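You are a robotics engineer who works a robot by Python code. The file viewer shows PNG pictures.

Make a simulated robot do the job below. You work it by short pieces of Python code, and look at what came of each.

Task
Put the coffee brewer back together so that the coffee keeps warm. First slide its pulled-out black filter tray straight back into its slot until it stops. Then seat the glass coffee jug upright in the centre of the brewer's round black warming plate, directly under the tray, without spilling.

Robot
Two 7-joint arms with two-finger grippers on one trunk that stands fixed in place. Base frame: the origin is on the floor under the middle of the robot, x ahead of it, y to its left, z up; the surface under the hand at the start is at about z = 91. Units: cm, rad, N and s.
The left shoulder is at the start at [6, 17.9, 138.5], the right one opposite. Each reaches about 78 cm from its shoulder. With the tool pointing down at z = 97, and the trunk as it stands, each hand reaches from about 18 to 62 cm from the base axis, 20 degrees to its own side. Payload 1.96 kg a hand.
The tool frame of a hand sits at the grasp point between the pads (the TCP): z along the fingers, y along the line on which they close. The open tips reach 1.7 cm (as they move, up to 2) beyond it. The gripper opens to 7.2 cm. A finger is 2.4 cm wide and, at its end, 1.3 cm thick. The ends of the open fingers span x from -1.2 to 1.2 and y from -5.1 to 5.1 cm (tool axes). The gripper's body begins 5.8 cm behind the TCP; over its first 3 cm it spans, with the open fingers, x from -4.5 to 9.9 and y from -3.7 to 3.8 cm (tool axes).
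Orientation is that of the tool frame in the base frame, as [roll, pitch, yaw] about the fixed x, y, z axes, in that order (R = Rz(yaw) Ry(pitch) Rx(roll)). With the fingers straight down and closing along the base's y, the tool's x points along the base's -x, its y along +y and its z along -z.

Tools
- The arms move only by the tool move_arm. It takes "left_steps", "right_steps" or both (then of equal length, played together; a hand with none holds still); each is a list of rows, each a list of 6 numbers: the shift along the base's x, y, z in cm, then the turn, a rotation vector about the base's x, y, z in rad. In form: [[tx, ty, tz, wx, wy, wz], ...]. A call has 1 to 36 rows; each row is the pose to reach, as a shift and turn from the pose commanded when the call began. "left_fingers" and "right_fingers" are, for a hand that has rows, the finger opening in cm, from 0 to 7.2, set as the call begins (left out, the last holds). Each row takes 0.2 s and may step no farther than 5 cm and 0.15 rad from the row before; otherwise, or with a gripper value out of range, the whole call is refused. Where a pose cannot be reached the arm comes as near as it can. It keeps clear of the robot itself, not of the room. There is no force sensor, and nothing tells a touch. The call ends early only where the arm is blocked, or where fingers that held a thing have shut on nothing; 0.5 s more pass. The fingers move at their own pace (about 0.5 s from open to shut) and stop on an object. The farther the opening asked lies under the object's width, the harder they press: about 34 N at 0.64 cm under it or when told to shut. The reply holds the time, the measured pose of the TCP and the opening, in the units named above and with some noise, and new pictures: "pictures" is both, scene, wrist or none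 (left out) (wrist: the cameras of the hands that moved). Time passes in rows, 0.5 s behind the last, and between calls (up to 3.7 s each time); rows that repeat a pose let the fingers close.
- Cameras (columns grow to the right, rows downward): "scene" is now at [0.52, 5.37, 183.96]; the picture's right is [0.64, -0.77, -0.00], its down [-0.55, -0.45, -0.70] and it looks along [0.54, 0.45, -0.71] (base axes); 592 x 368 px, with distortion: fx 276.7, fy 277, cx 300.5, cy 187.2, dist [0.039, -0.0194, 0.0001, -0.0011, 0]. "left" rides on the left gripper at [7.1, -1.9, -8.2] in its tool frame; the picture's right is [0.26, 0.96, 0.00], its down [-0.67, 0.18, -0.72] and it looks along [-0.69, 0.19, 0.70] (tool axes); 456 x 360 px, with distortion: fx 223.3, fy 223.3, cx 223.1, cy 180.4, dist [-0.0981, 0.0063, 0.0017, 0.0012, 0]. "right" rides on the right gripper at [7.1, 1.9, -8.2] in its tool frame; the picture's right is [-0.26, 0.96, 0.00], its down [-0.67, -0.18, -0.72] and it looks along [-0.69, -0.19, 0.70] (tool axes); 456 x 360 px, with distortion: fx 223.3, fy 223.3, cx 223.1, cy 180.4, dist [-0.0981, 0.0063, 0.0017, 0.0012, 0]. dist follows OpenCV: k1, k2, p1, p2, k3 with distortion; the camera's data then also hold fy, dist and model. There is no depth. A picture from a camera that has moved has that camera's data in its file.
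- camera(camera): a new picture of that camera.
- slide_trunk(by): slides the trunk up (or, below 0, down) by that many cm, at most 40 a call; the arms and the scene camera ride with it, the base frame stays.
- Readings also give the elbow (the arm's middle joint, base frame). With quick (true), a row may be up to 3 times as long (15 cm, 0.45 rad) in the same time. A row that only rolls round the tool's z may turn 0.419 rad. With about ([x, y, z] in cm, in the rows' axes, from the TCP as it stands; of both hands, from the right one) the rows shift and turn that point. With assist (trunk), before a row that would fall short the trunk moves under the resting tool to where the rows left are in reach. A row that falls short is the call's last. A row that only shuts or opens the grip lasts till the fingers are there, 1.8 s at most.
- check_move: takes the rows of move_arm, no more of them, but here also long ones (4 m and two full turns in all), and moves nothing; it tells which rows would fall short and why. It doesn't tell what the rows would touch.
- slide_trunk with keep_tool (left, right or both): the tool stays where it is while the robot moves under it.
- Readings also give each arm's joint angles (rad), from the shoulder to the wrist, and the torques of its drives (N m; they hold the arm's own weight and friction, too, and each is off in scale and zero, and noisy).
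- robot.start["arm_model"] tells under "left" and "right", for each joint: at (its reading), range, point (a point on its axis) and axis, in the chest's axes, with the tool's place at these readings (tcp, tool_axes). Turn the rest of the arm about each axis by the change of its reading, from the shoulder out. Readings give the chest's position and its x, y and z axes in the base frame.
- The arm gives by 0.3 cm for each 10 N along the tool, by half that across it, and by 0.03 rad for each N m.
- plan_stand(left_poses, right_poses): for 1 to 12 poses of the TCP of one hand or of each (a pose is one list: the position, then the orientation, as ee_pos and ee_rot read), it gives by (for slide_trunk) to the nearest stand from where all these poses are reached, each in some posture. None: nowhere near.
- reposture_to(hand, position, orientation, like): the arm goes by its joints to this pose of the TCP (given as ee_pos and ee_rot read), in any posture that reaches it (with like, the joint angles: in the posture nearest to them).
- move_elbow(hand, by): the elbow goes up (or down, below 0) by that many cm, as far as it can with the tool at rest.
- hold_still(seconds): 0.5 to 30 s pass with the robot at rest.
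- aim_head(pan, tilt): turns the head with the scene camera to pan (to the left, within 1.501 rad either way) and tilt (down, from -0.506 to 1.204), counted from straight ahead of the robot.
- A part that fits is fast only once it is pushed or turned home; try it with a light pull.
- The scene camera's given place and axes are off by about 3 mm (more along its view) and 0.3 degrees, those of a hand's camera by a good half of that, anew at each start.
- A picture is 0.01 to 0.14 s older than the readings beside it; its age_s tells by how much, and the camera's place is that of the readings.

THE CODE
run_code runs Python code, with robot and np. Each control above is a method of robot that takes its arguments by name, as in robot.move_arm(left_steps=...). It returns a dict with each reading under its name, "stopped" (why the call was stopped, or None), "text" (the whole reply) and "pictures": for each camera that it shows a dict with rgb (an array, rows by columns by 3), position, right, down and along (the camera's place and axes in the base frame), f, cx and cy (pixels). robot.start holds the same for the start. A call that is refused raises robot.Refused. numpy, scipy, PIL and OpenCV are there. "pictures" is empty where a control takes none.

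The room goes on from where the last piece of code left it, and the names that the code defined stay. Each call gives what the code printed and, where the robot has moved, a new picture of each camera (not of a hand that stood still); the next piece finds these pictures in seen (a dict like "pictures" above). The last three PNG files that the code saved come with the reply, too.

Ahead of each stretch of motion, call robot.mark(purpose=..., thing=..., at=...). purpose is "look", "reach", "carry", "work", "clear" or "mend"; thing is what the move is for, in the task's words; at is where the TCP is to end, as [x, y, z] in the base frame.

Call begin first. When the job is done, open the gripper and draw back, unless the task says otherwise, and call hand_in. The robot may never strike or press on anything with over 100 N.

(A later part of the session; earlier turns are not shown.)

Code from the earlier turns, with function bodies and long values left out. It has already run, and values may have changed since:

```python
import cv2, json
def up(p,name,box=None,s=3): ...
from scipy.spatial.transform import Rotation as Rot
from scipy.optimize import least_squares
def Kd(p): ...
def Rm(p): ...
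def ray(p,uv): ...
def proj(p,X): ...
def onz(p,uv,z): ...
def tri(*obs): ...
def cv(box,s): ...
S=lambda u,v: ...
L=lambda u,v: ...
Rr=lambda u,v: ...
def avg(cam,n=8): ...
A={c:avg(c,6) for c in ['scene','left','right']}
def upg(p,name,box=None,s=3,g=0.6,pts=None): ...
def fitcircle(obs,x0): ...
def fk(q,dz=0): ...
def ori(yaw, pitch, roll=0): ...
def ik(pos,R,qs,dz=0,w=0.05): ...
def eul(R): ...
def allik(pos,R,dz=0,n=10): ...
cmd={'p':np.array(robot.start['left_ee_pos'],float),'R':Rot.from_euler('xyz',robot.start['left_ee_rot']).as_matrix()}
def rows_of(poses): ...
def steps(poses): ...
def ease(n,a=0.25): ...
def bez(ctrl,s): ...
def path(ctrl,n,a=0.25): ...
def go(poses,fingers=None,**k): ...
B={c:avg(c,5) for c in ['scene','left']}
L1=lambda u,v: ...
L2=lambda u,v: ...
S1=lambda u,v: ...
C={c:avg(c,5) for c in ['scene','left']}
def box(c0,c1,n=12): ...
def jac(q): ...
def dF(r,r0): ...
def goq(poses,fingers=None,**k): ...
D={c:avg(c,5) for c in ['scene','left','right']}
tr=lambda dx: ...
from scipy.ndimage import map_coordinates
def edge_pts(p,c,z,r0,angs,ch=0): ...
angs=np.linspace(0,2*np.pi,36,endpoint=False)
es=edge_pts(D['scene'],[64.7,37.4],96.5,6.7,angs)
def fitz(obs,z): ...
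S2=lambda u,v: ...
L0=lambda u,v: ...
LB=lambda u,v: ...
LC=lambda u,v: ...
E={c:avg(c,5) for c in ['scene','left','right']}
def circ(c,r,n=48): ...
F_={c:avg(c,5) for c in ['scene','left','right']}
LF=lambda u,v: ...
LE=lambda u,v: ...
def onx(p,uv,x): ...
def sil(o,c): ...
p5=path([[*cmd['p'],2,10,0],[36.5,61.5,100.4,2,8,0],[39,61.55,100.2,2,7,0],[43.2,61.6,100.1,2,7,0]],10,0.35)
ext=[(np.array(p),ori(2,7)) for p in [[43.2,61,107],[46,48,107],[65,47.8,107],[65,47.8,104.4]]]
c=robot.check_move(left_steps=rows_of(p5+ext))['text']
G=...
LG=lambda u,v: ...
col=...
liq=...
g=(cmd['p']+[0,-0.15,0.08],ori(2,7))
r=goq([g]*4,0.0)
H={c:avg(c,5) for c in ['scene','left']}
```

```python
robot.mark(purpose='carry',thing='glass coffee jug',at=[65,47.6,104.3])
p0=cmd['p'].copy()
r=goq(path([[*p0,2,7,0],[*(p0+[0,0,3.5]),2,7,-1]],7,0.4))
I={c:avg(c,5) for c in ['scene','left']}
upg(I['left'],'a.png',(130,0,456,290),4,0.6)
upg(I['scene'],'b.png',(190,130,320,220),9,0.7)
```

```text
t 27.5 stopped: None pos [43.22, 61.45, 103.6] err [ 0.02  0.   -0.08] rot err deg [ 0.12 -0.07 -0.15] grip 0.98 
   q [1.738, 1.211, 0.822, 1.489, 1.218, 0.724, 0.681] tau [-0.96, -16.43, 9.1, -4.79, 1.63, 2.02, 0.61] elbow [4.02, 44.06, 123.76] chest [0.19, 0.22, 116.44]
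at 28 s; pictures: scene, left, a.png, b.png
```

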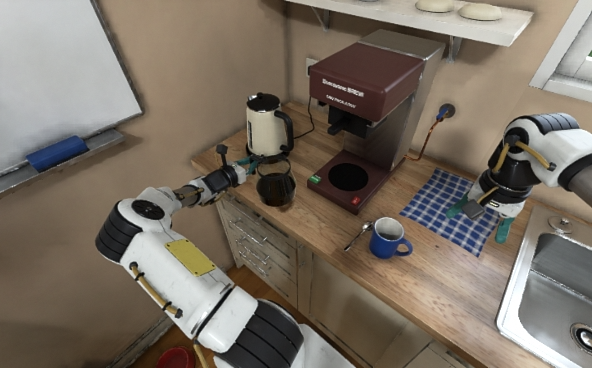

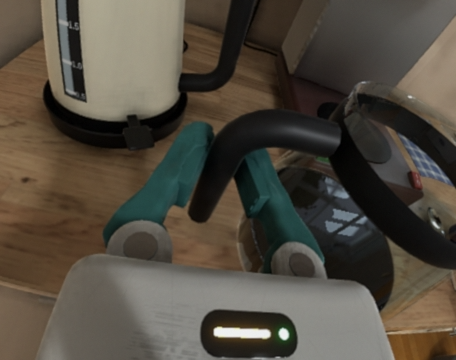

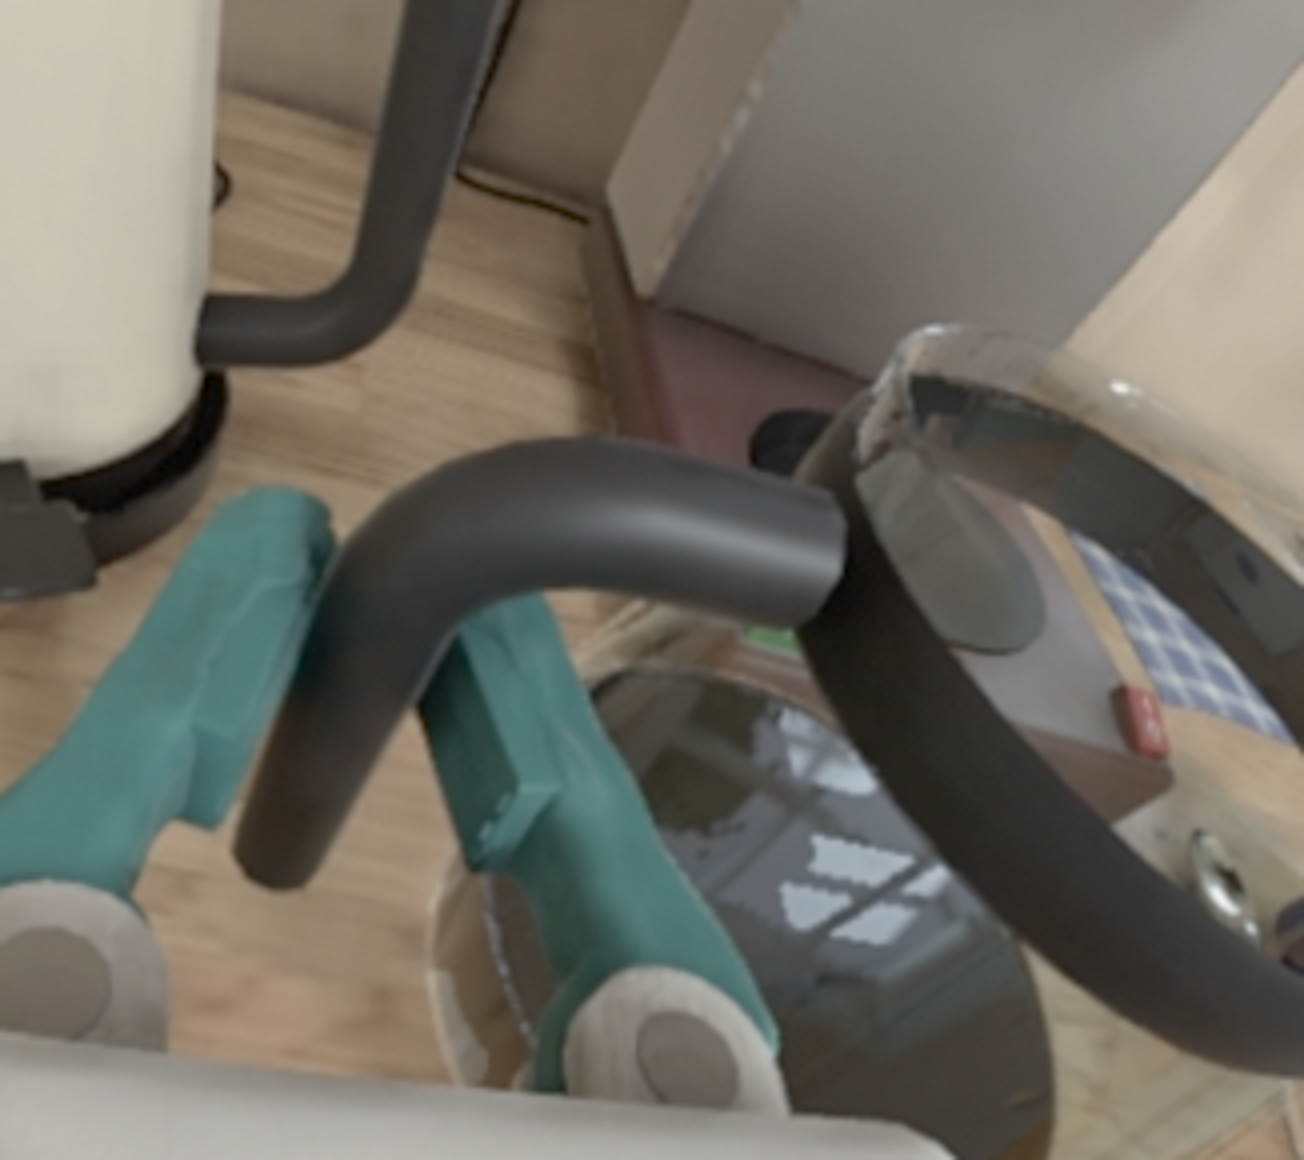

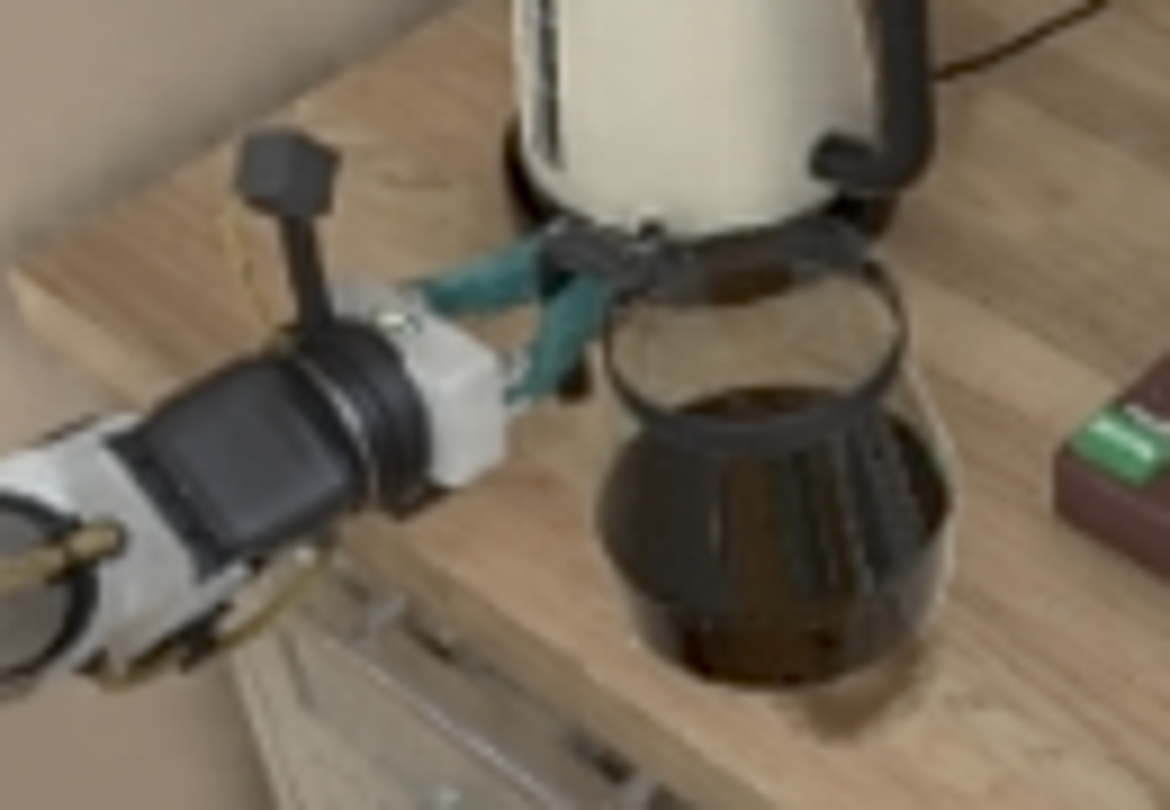

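```python
# track the jug's dark outline from G (at rest) to a later picture, with a rigid 6-DOF fit
J0=np.array([43.25,51.97,91.0])
def hplane(p,uv):
    o,v=ray(p,uv);d=np.array([42.75,61.58])-J0[:2];n=np.array([d[1],-d[0],0]);return o+v*np.dot(J0-o,n)/np.dot(v,n)
def gray(p): return cv2.GaussianBlur(p['rgb'].astype(float).mean(2),(0,0),0.6)
def snap(im,uv,n,w):
    t=np.linspace(-w,w,int(20*w)+1);v=map_coordinates(im,[uv[1]+t*n[1],uv[0]+t*n[0]],order=3,mode='nearest')
    return uv+n*t[np.argmax(np.gradient(np.sqrt(np.maximum(v,1))))]
c4=cv((130,0),4);imG=gray(G['left'])
feat=[((275,795),(-.92,-.38),'h'),((300,730),(-.92,-.38),'h'),((355,835),(.87,.5),'h'),((400,755),(.87,.5),'h'),((300,888),(0,1),'h'),((440,488),(-.6,-.8),'h'),((530,450),(-.3,-.95),'h'),((610,440),(0,-1),'h'),((680,602),(-.25,.97),'h'),((760,620),(-.2,.98),'h'),((600,588),(0,1),'h'),
      ((835,660),(-.92,.38),'c'),((1080,970),(-.63,.77),'c'),((1160,1025),(-.5,.87),'c'),((1260,1066),(-.25,.97),'c'),((1050,500),(-.5,.87),'c'),((1150,575),(-.65,.75),'c'),((1240,665),(-.72,.69),'c')]
MP=[];MN=[]
for q,n,k in feat:
    n=np.array(n)/np.linalg.norm(n);uv=snap(imG,np.array(c4(*q)),n,3)
    MP.append((hplane(G['left'],uv) if k=='h' else onz(G['left'],uv,102.12))-J0);MN.append(n)
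MP=np.array(MP);MN=np.array(MN);print(np.linalg.norm(MP[11:,:2],axis=1))
def jugpose(p,x0):
    im=gray(p);x=np.array(x0,float)
    f=lambda x:proj(p,Rot.from_rotvec(x[3:]).apply(MP)+x[:3])
    for w in [7,4,2.5]:
        T=np.array([snap(im,uv,n,w) for uv,n in zip(f(x),MN)])
        s=least_squares(lambda x:((f(x)-T)*MN).sum(1),x,loss='soft_l1',f_scale=0.4);x=s.x
    print('base',x[:3],'rot deg',np.degrees(x[3:]),'res',np.abs(s.fun).round(1));return x
xH=jugpose(H['left'],[*J0,-0.015,0,0]);xI=jugpose(I['left'],[*(J0+[0,-.3,4]),-0.04,0,0])
# plate from the left camera
LI=lambda u,v:(I['left'],c4(u,v))
pl=[LG(*q) for q in [(812,362),(830,338),(870,332),(910,342),(830,408)]]+[LE(*q) for q in [(462,572),(515,540),(570,552),(625,598),(660,660),(650,705),(612,722)]]+[LF(*q) for q in [(790,330),(870,385),(960,422)]]+[LI(*q) for q in [(750,440),(790,408),(1040,590),(1010,652)]]+[(D['left'],cv((100,0),4)(222,578))]
print('left',fitcircle(pl,[65,38,95,7]))
es2=edge_pts(F_['scene'],[65.4,37.9],95.5,7,angs);er2=edge_pts(E['right'],[65.2,37.8],95.3,7,angs)
er3=[(F_['right'],cv((0,0),2)(*q)) for q in [(832,245),(845,205),(875,172),(905,158),(840,275),(875,285),(905,278)]]
print('scene',fitcircle(es+es2,[65,38,95,7]),fitz(es2,95.3));print('right',fitcircle(er2+er3,[65,38,95,7]))
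print('all',fitcircle(pl*2+es[::2]+es2[::2]+er2[::2]+er3,[65,38,95,7]))
print('green top',tri(LF(765,358),(H['left'],c4(890,520)),(B['left'],cv((100,0),5)(312,495)),(C['left'],cv((100,0),4)(228,438)),(A['right'],cv((330,0),8)(797,196))))
print('red top',tri(LI(1150,715),LE(705,756),(F_['right'],cv((0,0),2)(855,146)),(A['right'],cv((330,0),8)(260,293))))
```

```text
[4.76 4.82 4.81 4.82 5.05 5.   5.63]
base [43.03 52.24 90.91] rot deg [0.13 0.15 0.23] res [0.4 0.3 0.3 0.1 0.  0.  0.3 0.3 0.1 0.8 0.2 0.1 0.3 0.1 0.  0.2 0.6 2.5]
base [43.26 51.98 94.78] rot deg [-1.19  0.04  0.18] res [0.3 0.3 0.3 0.1 0.1 0.1 0.3 0.3 0.1 0.5 0.2 0.3 0.2 0.1 0.  0.3 0.5 2.6]
left (array([64.96, 38.46, 95.71,  7.03]), np.float64(0.21023186704447336))
scene (array([65.78, 38.04, 95.24,  7.1 ]), np.float64(0.0809200000150231)) (array([65.7 , 38.02,  7.12]), np.float64(0.09))
right (array([65.5 , 38.23, 94.68,  7.17]), np.float64(0.11795775447027337))
all (array([65.45, 37.95, 95.42,  7.11]), np.float64(0.2849871792902415))
green top (array([56.59, 46.16, 95.94]), [2.08, 2.97, 1.27, 1.62, 1.83])
red top (array([56.96, 29.76, 95.94]), [1.1, 1.57, 2.03, 0.69])
at 28 s; pictures: none, as the robot has not moved
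```

```python
def apath(ctrl,n,a=0.3):
    ss=np.linspace(0,1,400);W=np.array([bez(ctrl,s) for s in ss]);d=np.r_[0,np.cumsum(np.linalg.norm(np.diff(W[:,:3],axis=0),axis=1))]
    return [(w[:3],ori(*w[3:])) for w in (bez(ctrl,np.interp(e*d[-1],d,ss)) for e in ease(n,a))]
p6=apath([[*cmd['p'],2,7,-1],[43.5,56.5,109.5,2,7,-0.5],[47,47.5,108.3,2,7,0],[65.2,47.47,106.2,2,7,0]],24,0.3)
print(np.array([p for p,_ in p6])[::2],steps(p6))
c=robot.check_move(left_steps=rows_of(p6+[(np.array([65.2,47.47,103.8]),ori(2,7))]))['text'];print(c)
if c.startswith('every'):
    r=goq(p6);rh=r
    Jp={c:avg(c,5) for c in ['scene','left','right']}
    xJ=jugpose(Jp['left'],[*(np.array(r['left_ee_pos'])+[0.04,-9.32,-8.98]),0,0,0])
    ov=np.r_[circ([65.25,38.12,95.3],7.05,60)]
    upg(Jp['left'],'a.png',(130,0,456,290),4,0.5,ov)
    upg(Jp['scene'],'b.png',(270,110,400,220),8,0.6)
    upg(Jp['right'],'c.png',(360,20,456,200),6,0.5,ov)
```

```text
[[ 43.21  61.37 103.77]
 [ 43.27  60.68 104.5 ]
 [ 43.55  59.15 105.74]
 [ 44.46  56.63 107.05]
 [ 46.4   53.72 107.8 ]
 [ 49.09  51.36 107.92]
 [ 52.25  49.66 107.7 ]
 [ 55.64  48.54 107.34]
 [ 59.14  47.86 106.92]
 [ 62.1   47.57 106.56]
 [ 64.08  47.48 106.33]
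 [ 65.08  47.47 106.21]] (np.float64(1.7974651545289748), 0.0018982061445913046)
every row is in reach
t 33.6 stopped: None pos [65.27, 47.31, 106.15] err [ 0.07 -0.16 -0.05] rot err deg [-0.33  0.19 -0.41] grip 0.98 
   q [1.258, 1.374, 1.093, 1.34, 1.878, 0.284, 0.019] tau [0.27, -18.18, 10.86, -4.42, 0.62, 2.47, 0.64] elbow [16.95, 42.5, 120.41] chest [0.41, 0.22, 116.44]
base [65.21 38.15 97.13] rot deg [0.36 0.43 0.15] res [1.  0.2 0.3 0.4 1.  0.7 0.2 0.3 0.2 1.2 0.3 0.1 0.7 0.1 0.1 0.3 1.1 1.8]
at 34 s; pictures: scene, left, a.png, b.png, c.png
```

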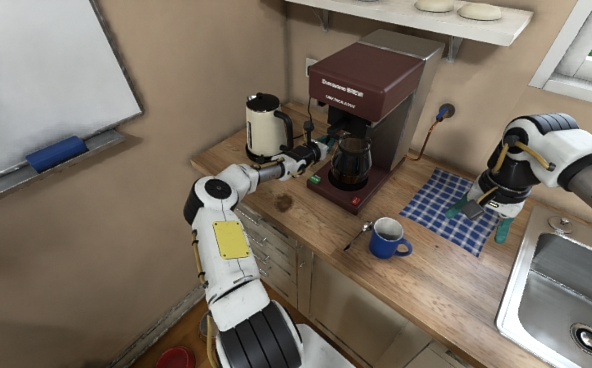

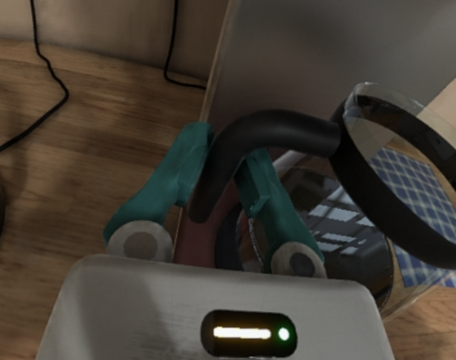

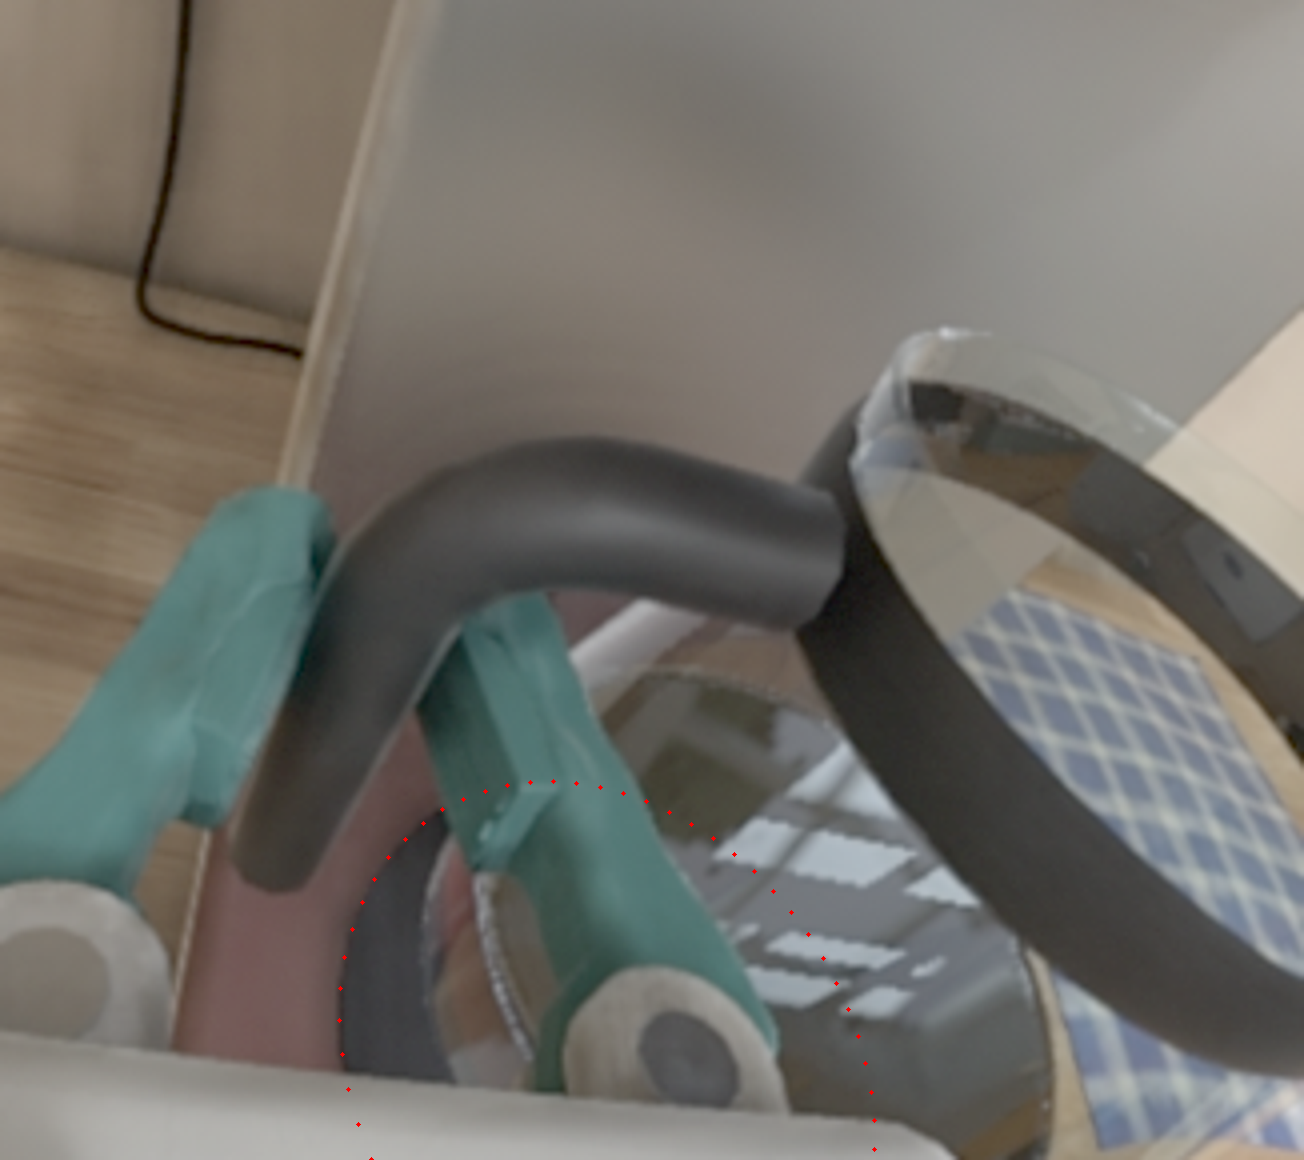

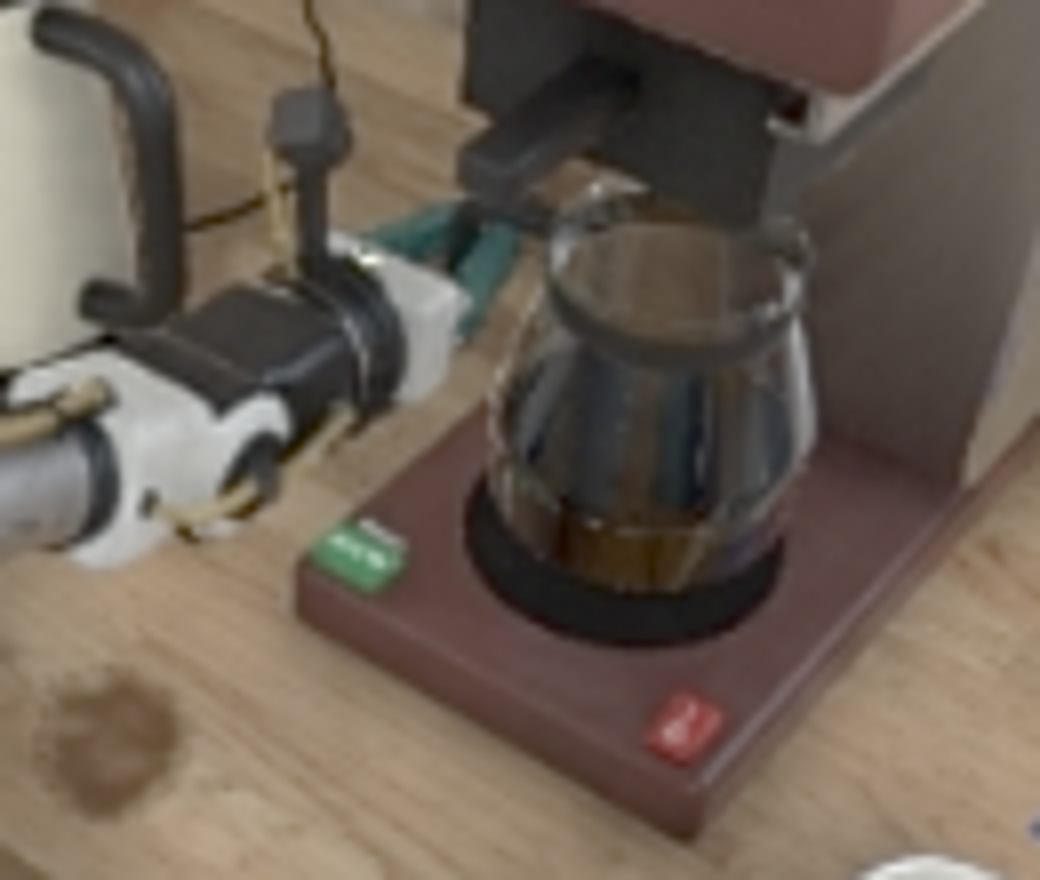

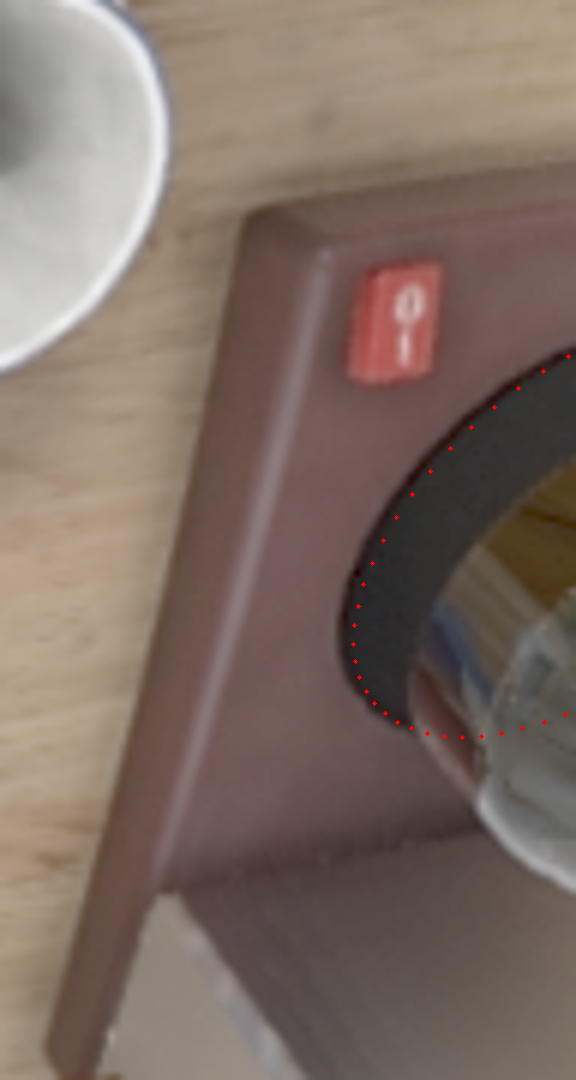

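```python
cs=cv((270,110),8)
print('stain',[onz(Jp['scene'],cs(*q),91) for q in [(112,740),(45,745),(180,725),(115,668),(105,815)]])
p0=cmd['p'].copy()
r=goq(path([[*p0,2,7,0],[*(p0+[0.05,0,-2.0]),2,7,0]],7,0.4))
print('dF',dF(r,rh))
```

```text
stain [array([45.12, 49.82, 91.  ]), array([43.1 , 51.82, 91.  ]), array([47.62, 48.15, 91.  ]), array([48.33, 52.54, 91.  ]), array([41.88, 47.28, 91.  ])]
t 35.3 stopped: None pos [65.14, 47.3, 104.27] err [-0.11 -0.17  0.07] rot err deg [-0.41 -0.05  0.11] grip 0.98 
   q [1.244, 1.415, 1.07, 1.321, 1.888, 0.318, -0.01] tau [0.09, -15.97, 8.3, -2.87, 0.43, 1.59, 0.45] elbow [17.59, 42.42, 119.12] chest [0.22, 0.21, 116.46]
dF [-3.48 -1.88 -4.43]
at 35 s; pictures: scene, left
```

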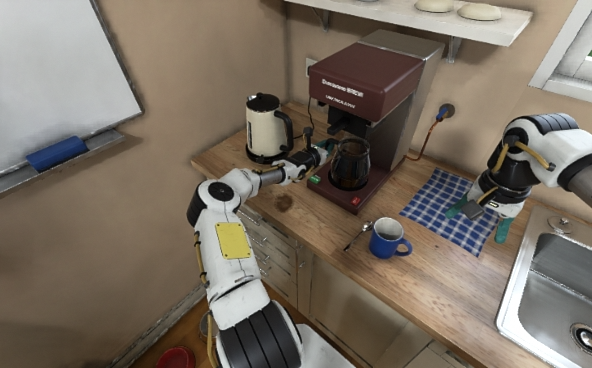

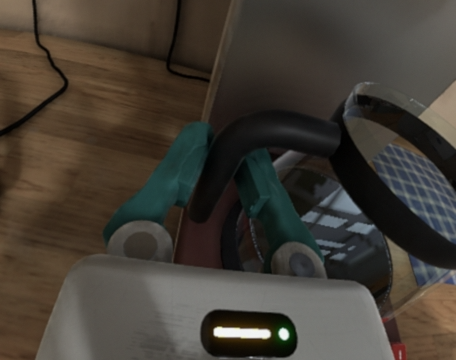

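```python
p0=cmd['p'].copy()
r=goq(path([[*p0,2,7,0],[*(p0+[0.03,0,-0.25]),2,7,0]],2,0.4))
print('dF',dF(r,rh))
K={c:avg(c,5) for c in ['scene','left','right']}
xK=jugpose(K['left'],[*(np.array(r['left_ee_pos'])+[0.0,-9.2,-9.0]),0,0,0])
upg(K['left'],'a.png',(130,0,456,360),3,0.5,ov)
upg(K['scene'],'b.png',(290,120,400,220),9,0.6)
```

```text
t 36.1 stopped: None pos [65.16, 47.56, 104.29] err [-0.12  0.09  0.34] rot err deg [-0.67 -0.14  0.18] grip 0.9 
   q [1.239, 1.421, 1.07, 1.309, 1.878, 0.316, 0.003] tau [-2.13, -12.83, 5.64, -0.68, 0.16, 0.34, 0.26] elbow [17.76, 42.3, 118.85] chest [0.17, 0.04, 116.5]
dF [ -1.28  -4.38 -11.16]
base [65.39 38.24 95.32] rot deg [-0.05 -0.27  1.59] res [1.7 1.1 0.6 0.2 0.3 0.1 0.3 0.1 0.4 0.1 0.7 0.8 0.1 0.  0.2 0.2 1.2 1.3]
at 36 s; pictures: scene, a.png, b.png
```

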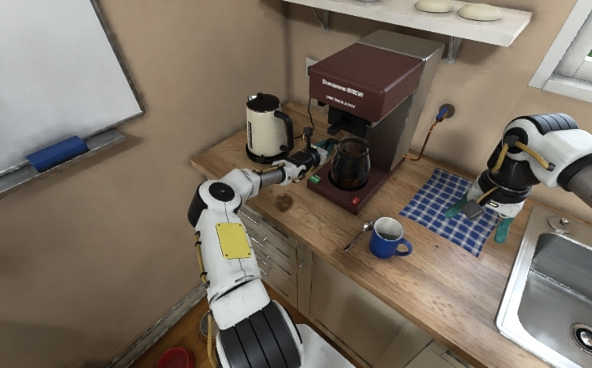

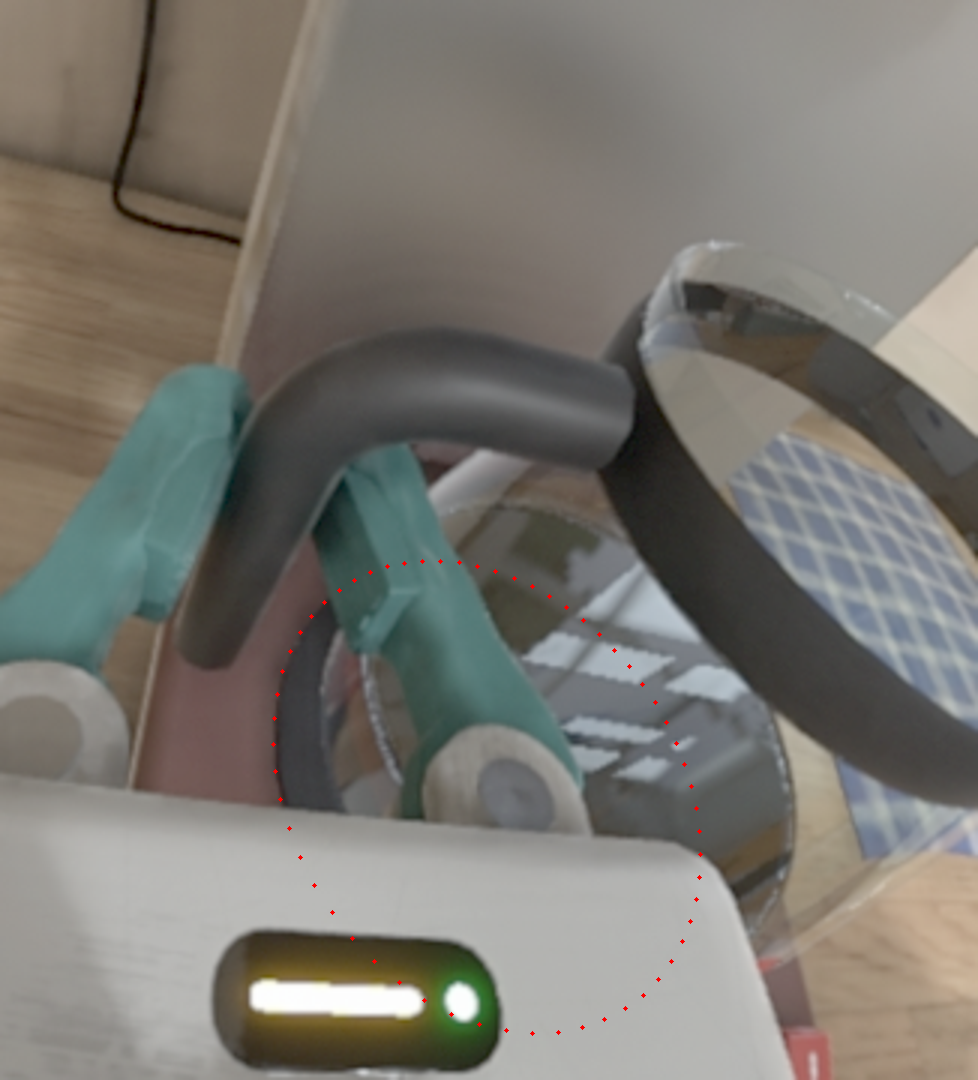

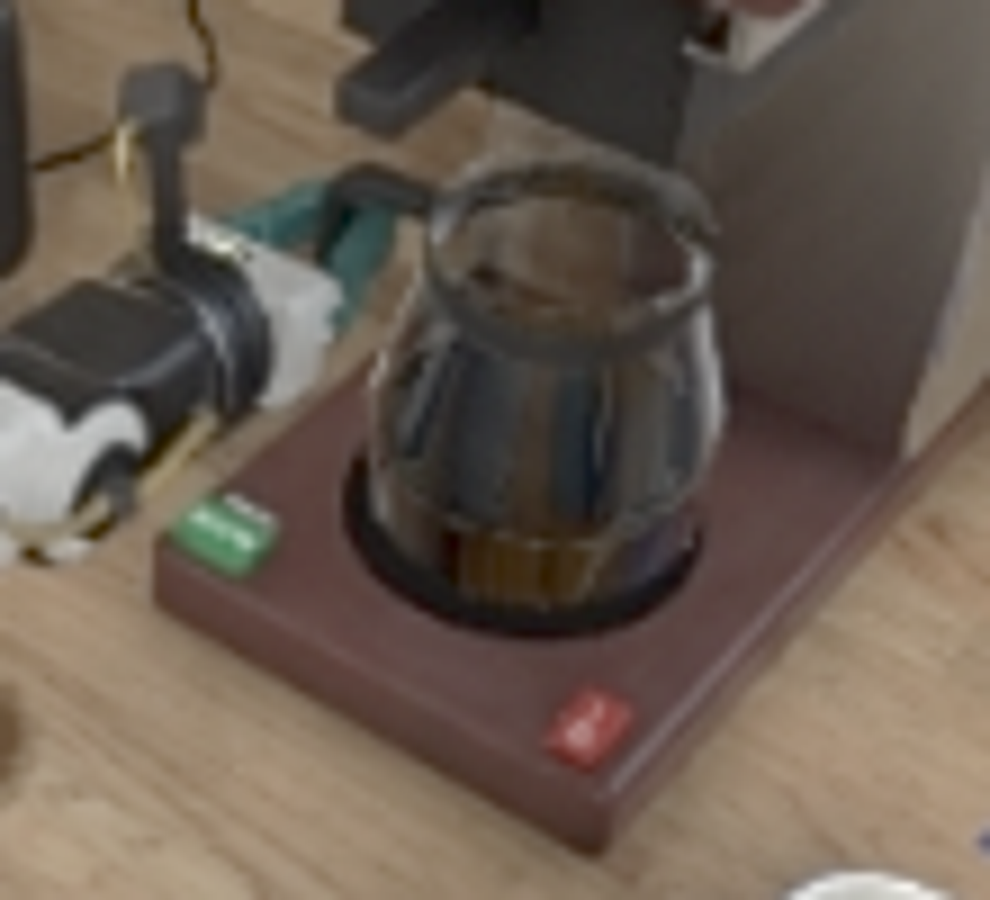

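```python
robot.mark(purpose='clear',thing='glass coffee jug',at=[41,52,109])
p0=cmd['p'].copy()
r=goq([(p0+[0,-0.05,0.1],ori(2,7))]*3,3.1)
```

```text
t 37.7 stopped: None pos [65.43, 47.5, 104.0] err [ 0.15  0.08 -0.05] rot err deg [ 0.05 -0.02 -0.19] grip 3.08 
   q [1.234, 1.426, 1.066, 1.3, 1.85, 0.314, 0.016] tau [-0.42, -15.18, 7.08, -3.01, 0.03, 1.11, -0.07] elbow [17.61, 42.29, 118.75] chest [0.28, 0.17, 116.51]
at 38 s; pictures: scene, left
```

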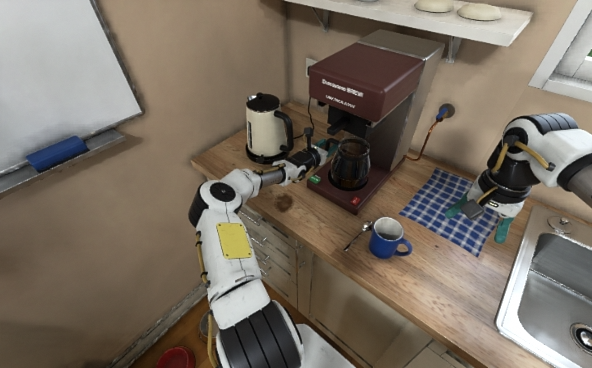

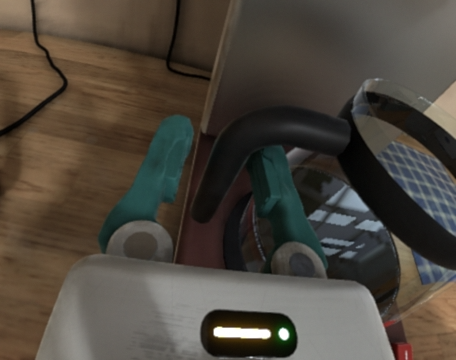

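```python
p0=cmd['p'].copy()
p7=apath([[*p0,2,7,0],[54,p0[1]-0.2,p0[2],2,7,0],[48,p0[1]-0.2,p0[2],1,8,0],[41,52,109,0,10,0]],14,0.35)
c=robot.check_move(left_steps=rows_of(p7))['text'];print(c,steps(p7))
if c.startswith('every'):
    r=goq(p7)
    M={c:avg(c,5) for c in ['scene','left','right']}
    ov2=np.r_[ov,circ([65.25,38.12,95.3+11.12],4.83),circ([65.25,38.12,95.3+4.33],6.13),tr(15)]
    upg(M['left'],'a.png',(200,0,456,200),5,0.5,ov2)
    upg(M['scene'],'b.png',(290,90,410,220),8,0.6)
    upg(F_['scene'],'c.png',(290,90,410,220),8,0.6)
```

```text
every row is in reach (np.float64(2.8665453679470394), 0.010386367134577568)
t 40.8 stopped: None pos [40.89, 52.03, 108.71] err [-0.11  0.03 -0.29] rot err deg [-0.09 -0.33  0.15] grip 3.08 
   q [1.997, 0.981, 1.035, 1.983, 1.381, 0.572, 0.496] tau [-0.22, -10.51, 5.93, -3.33, 0.31, 1.09, -0.07] elbow [-1.09, 40.38, 130.15] chest [0.24, 0.09, 116.51]
at 41 s; pictures: scene, left, a.png, b.png, c.png
```

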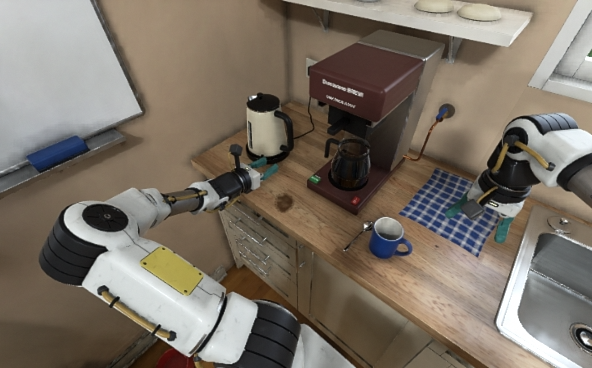

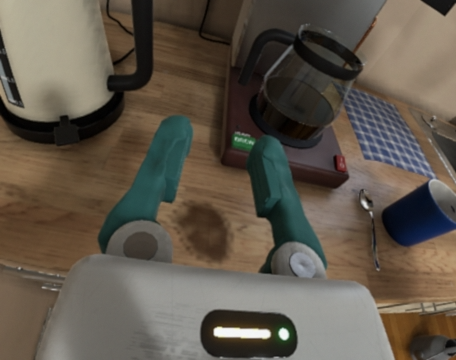

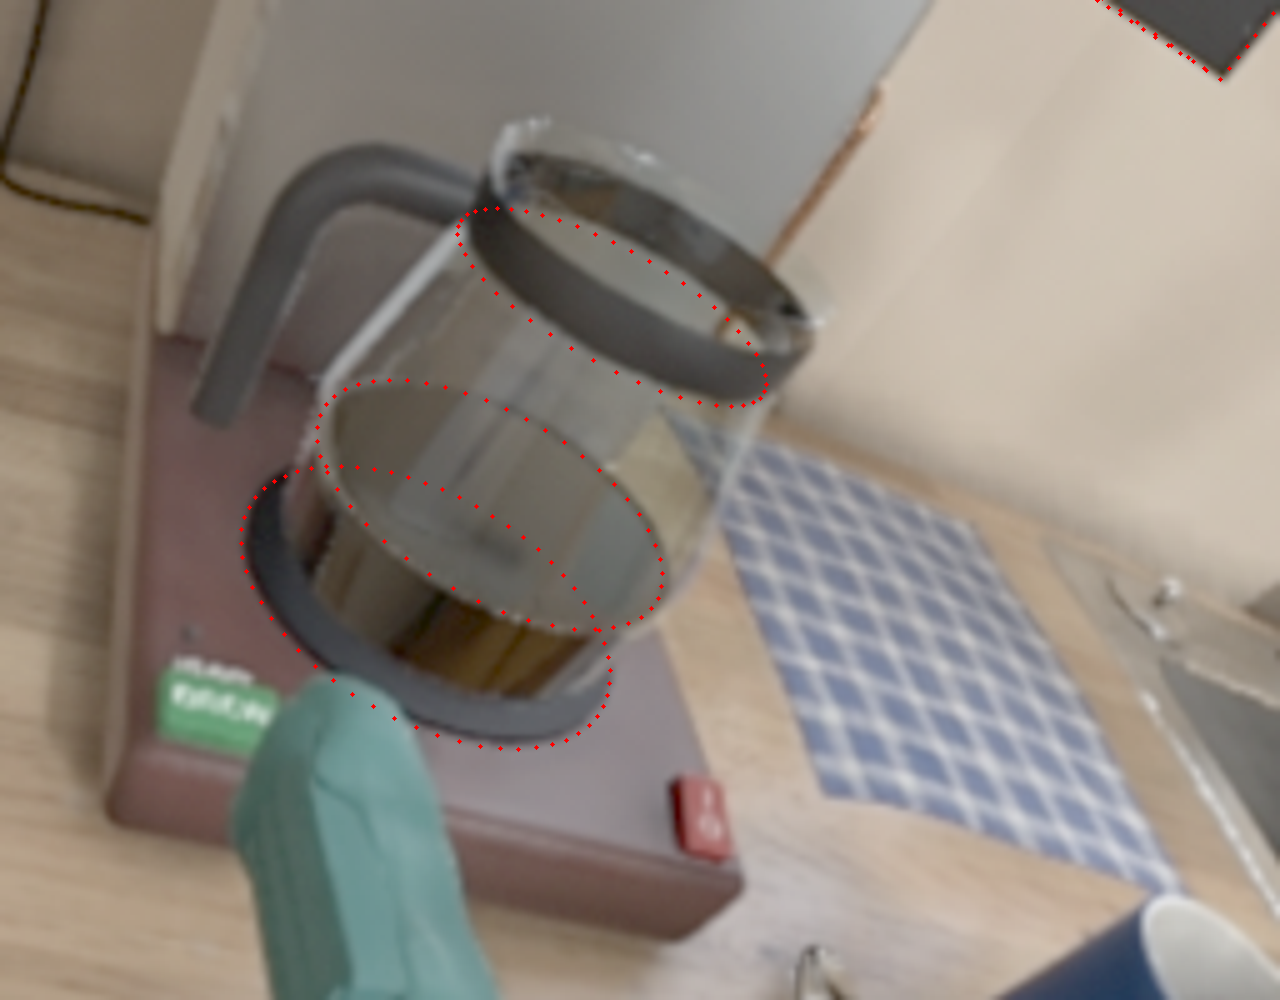

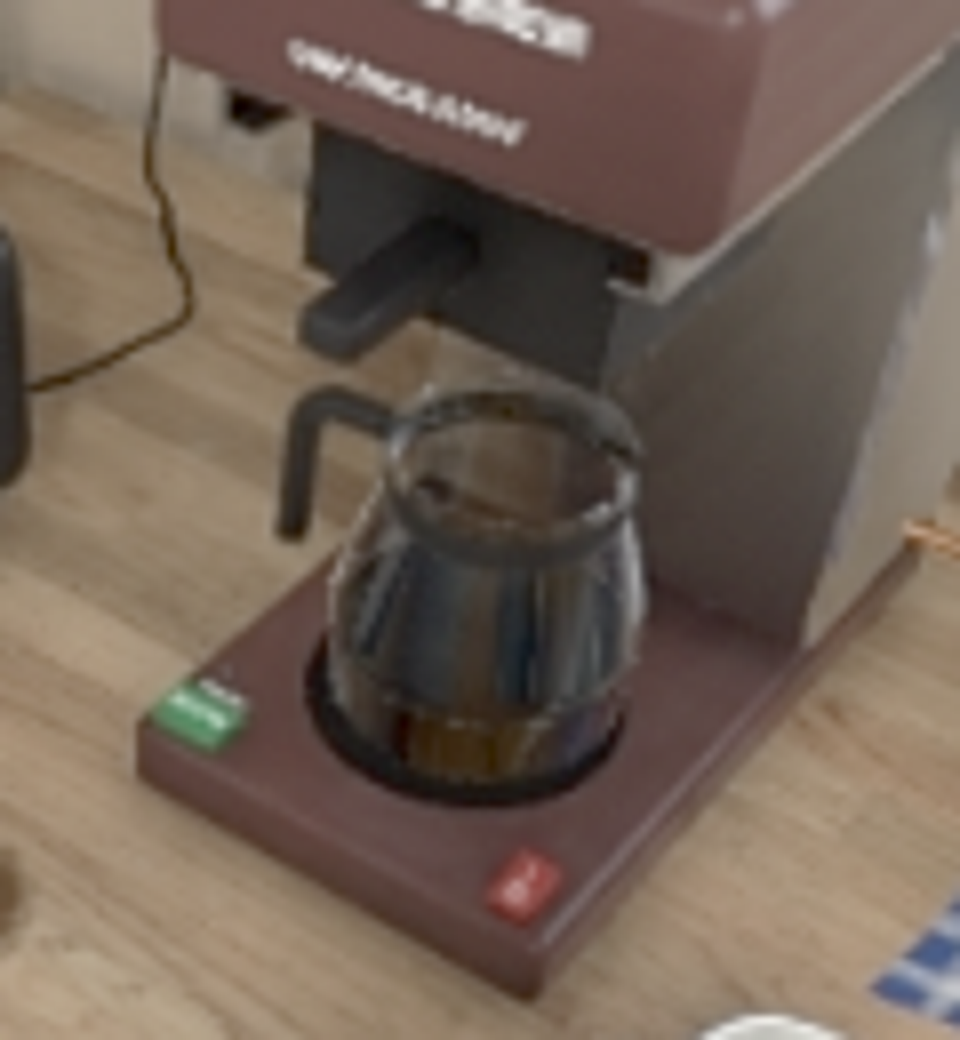

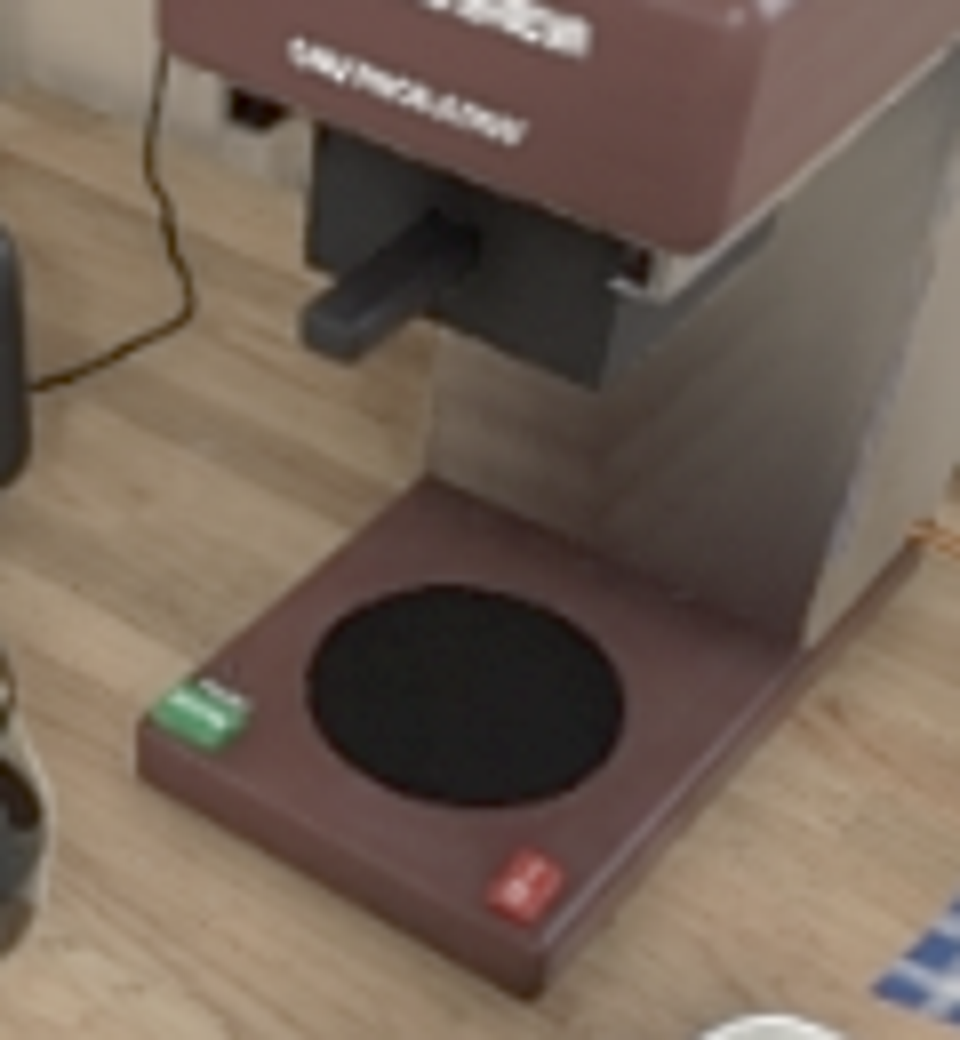

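```python
r=goq([(cmd['p'].copy(),cmd['R'])],7.2)
```

```text
t 42.0 stopped: None pos [40.86, 52.05, 108.75] err [-0.14  0.05 -0.25] rot err deg [0.07 0.01 0.03] grip 7.17 
   q [1.997, 0.974, 1.035, 1.983, 1.377, 0.571, 0.501] tau [-0.41, -10.73, 6.19, -3.38, 0.35, 0.98, -0.08] elbow [-1.13, 40.48, 130.5] chest [0.25, 0.09, 116.51]
at 42 s; pictures: scene, left
```

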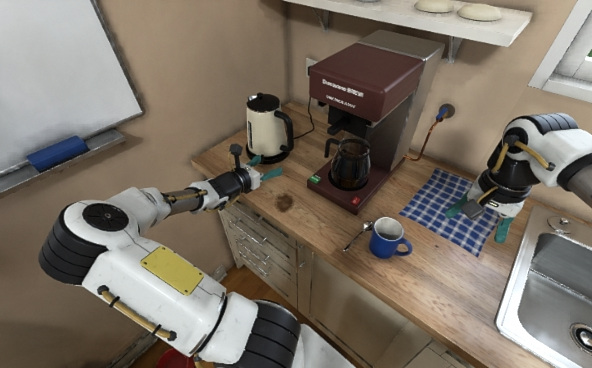

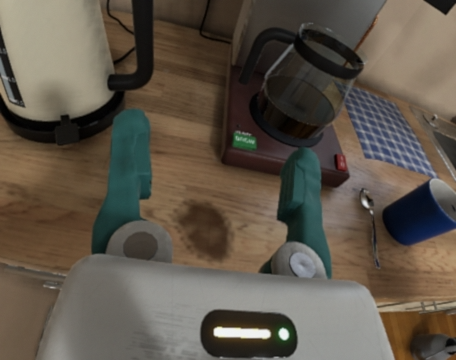

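Request:
hand_in()

```text
Handed in.
```

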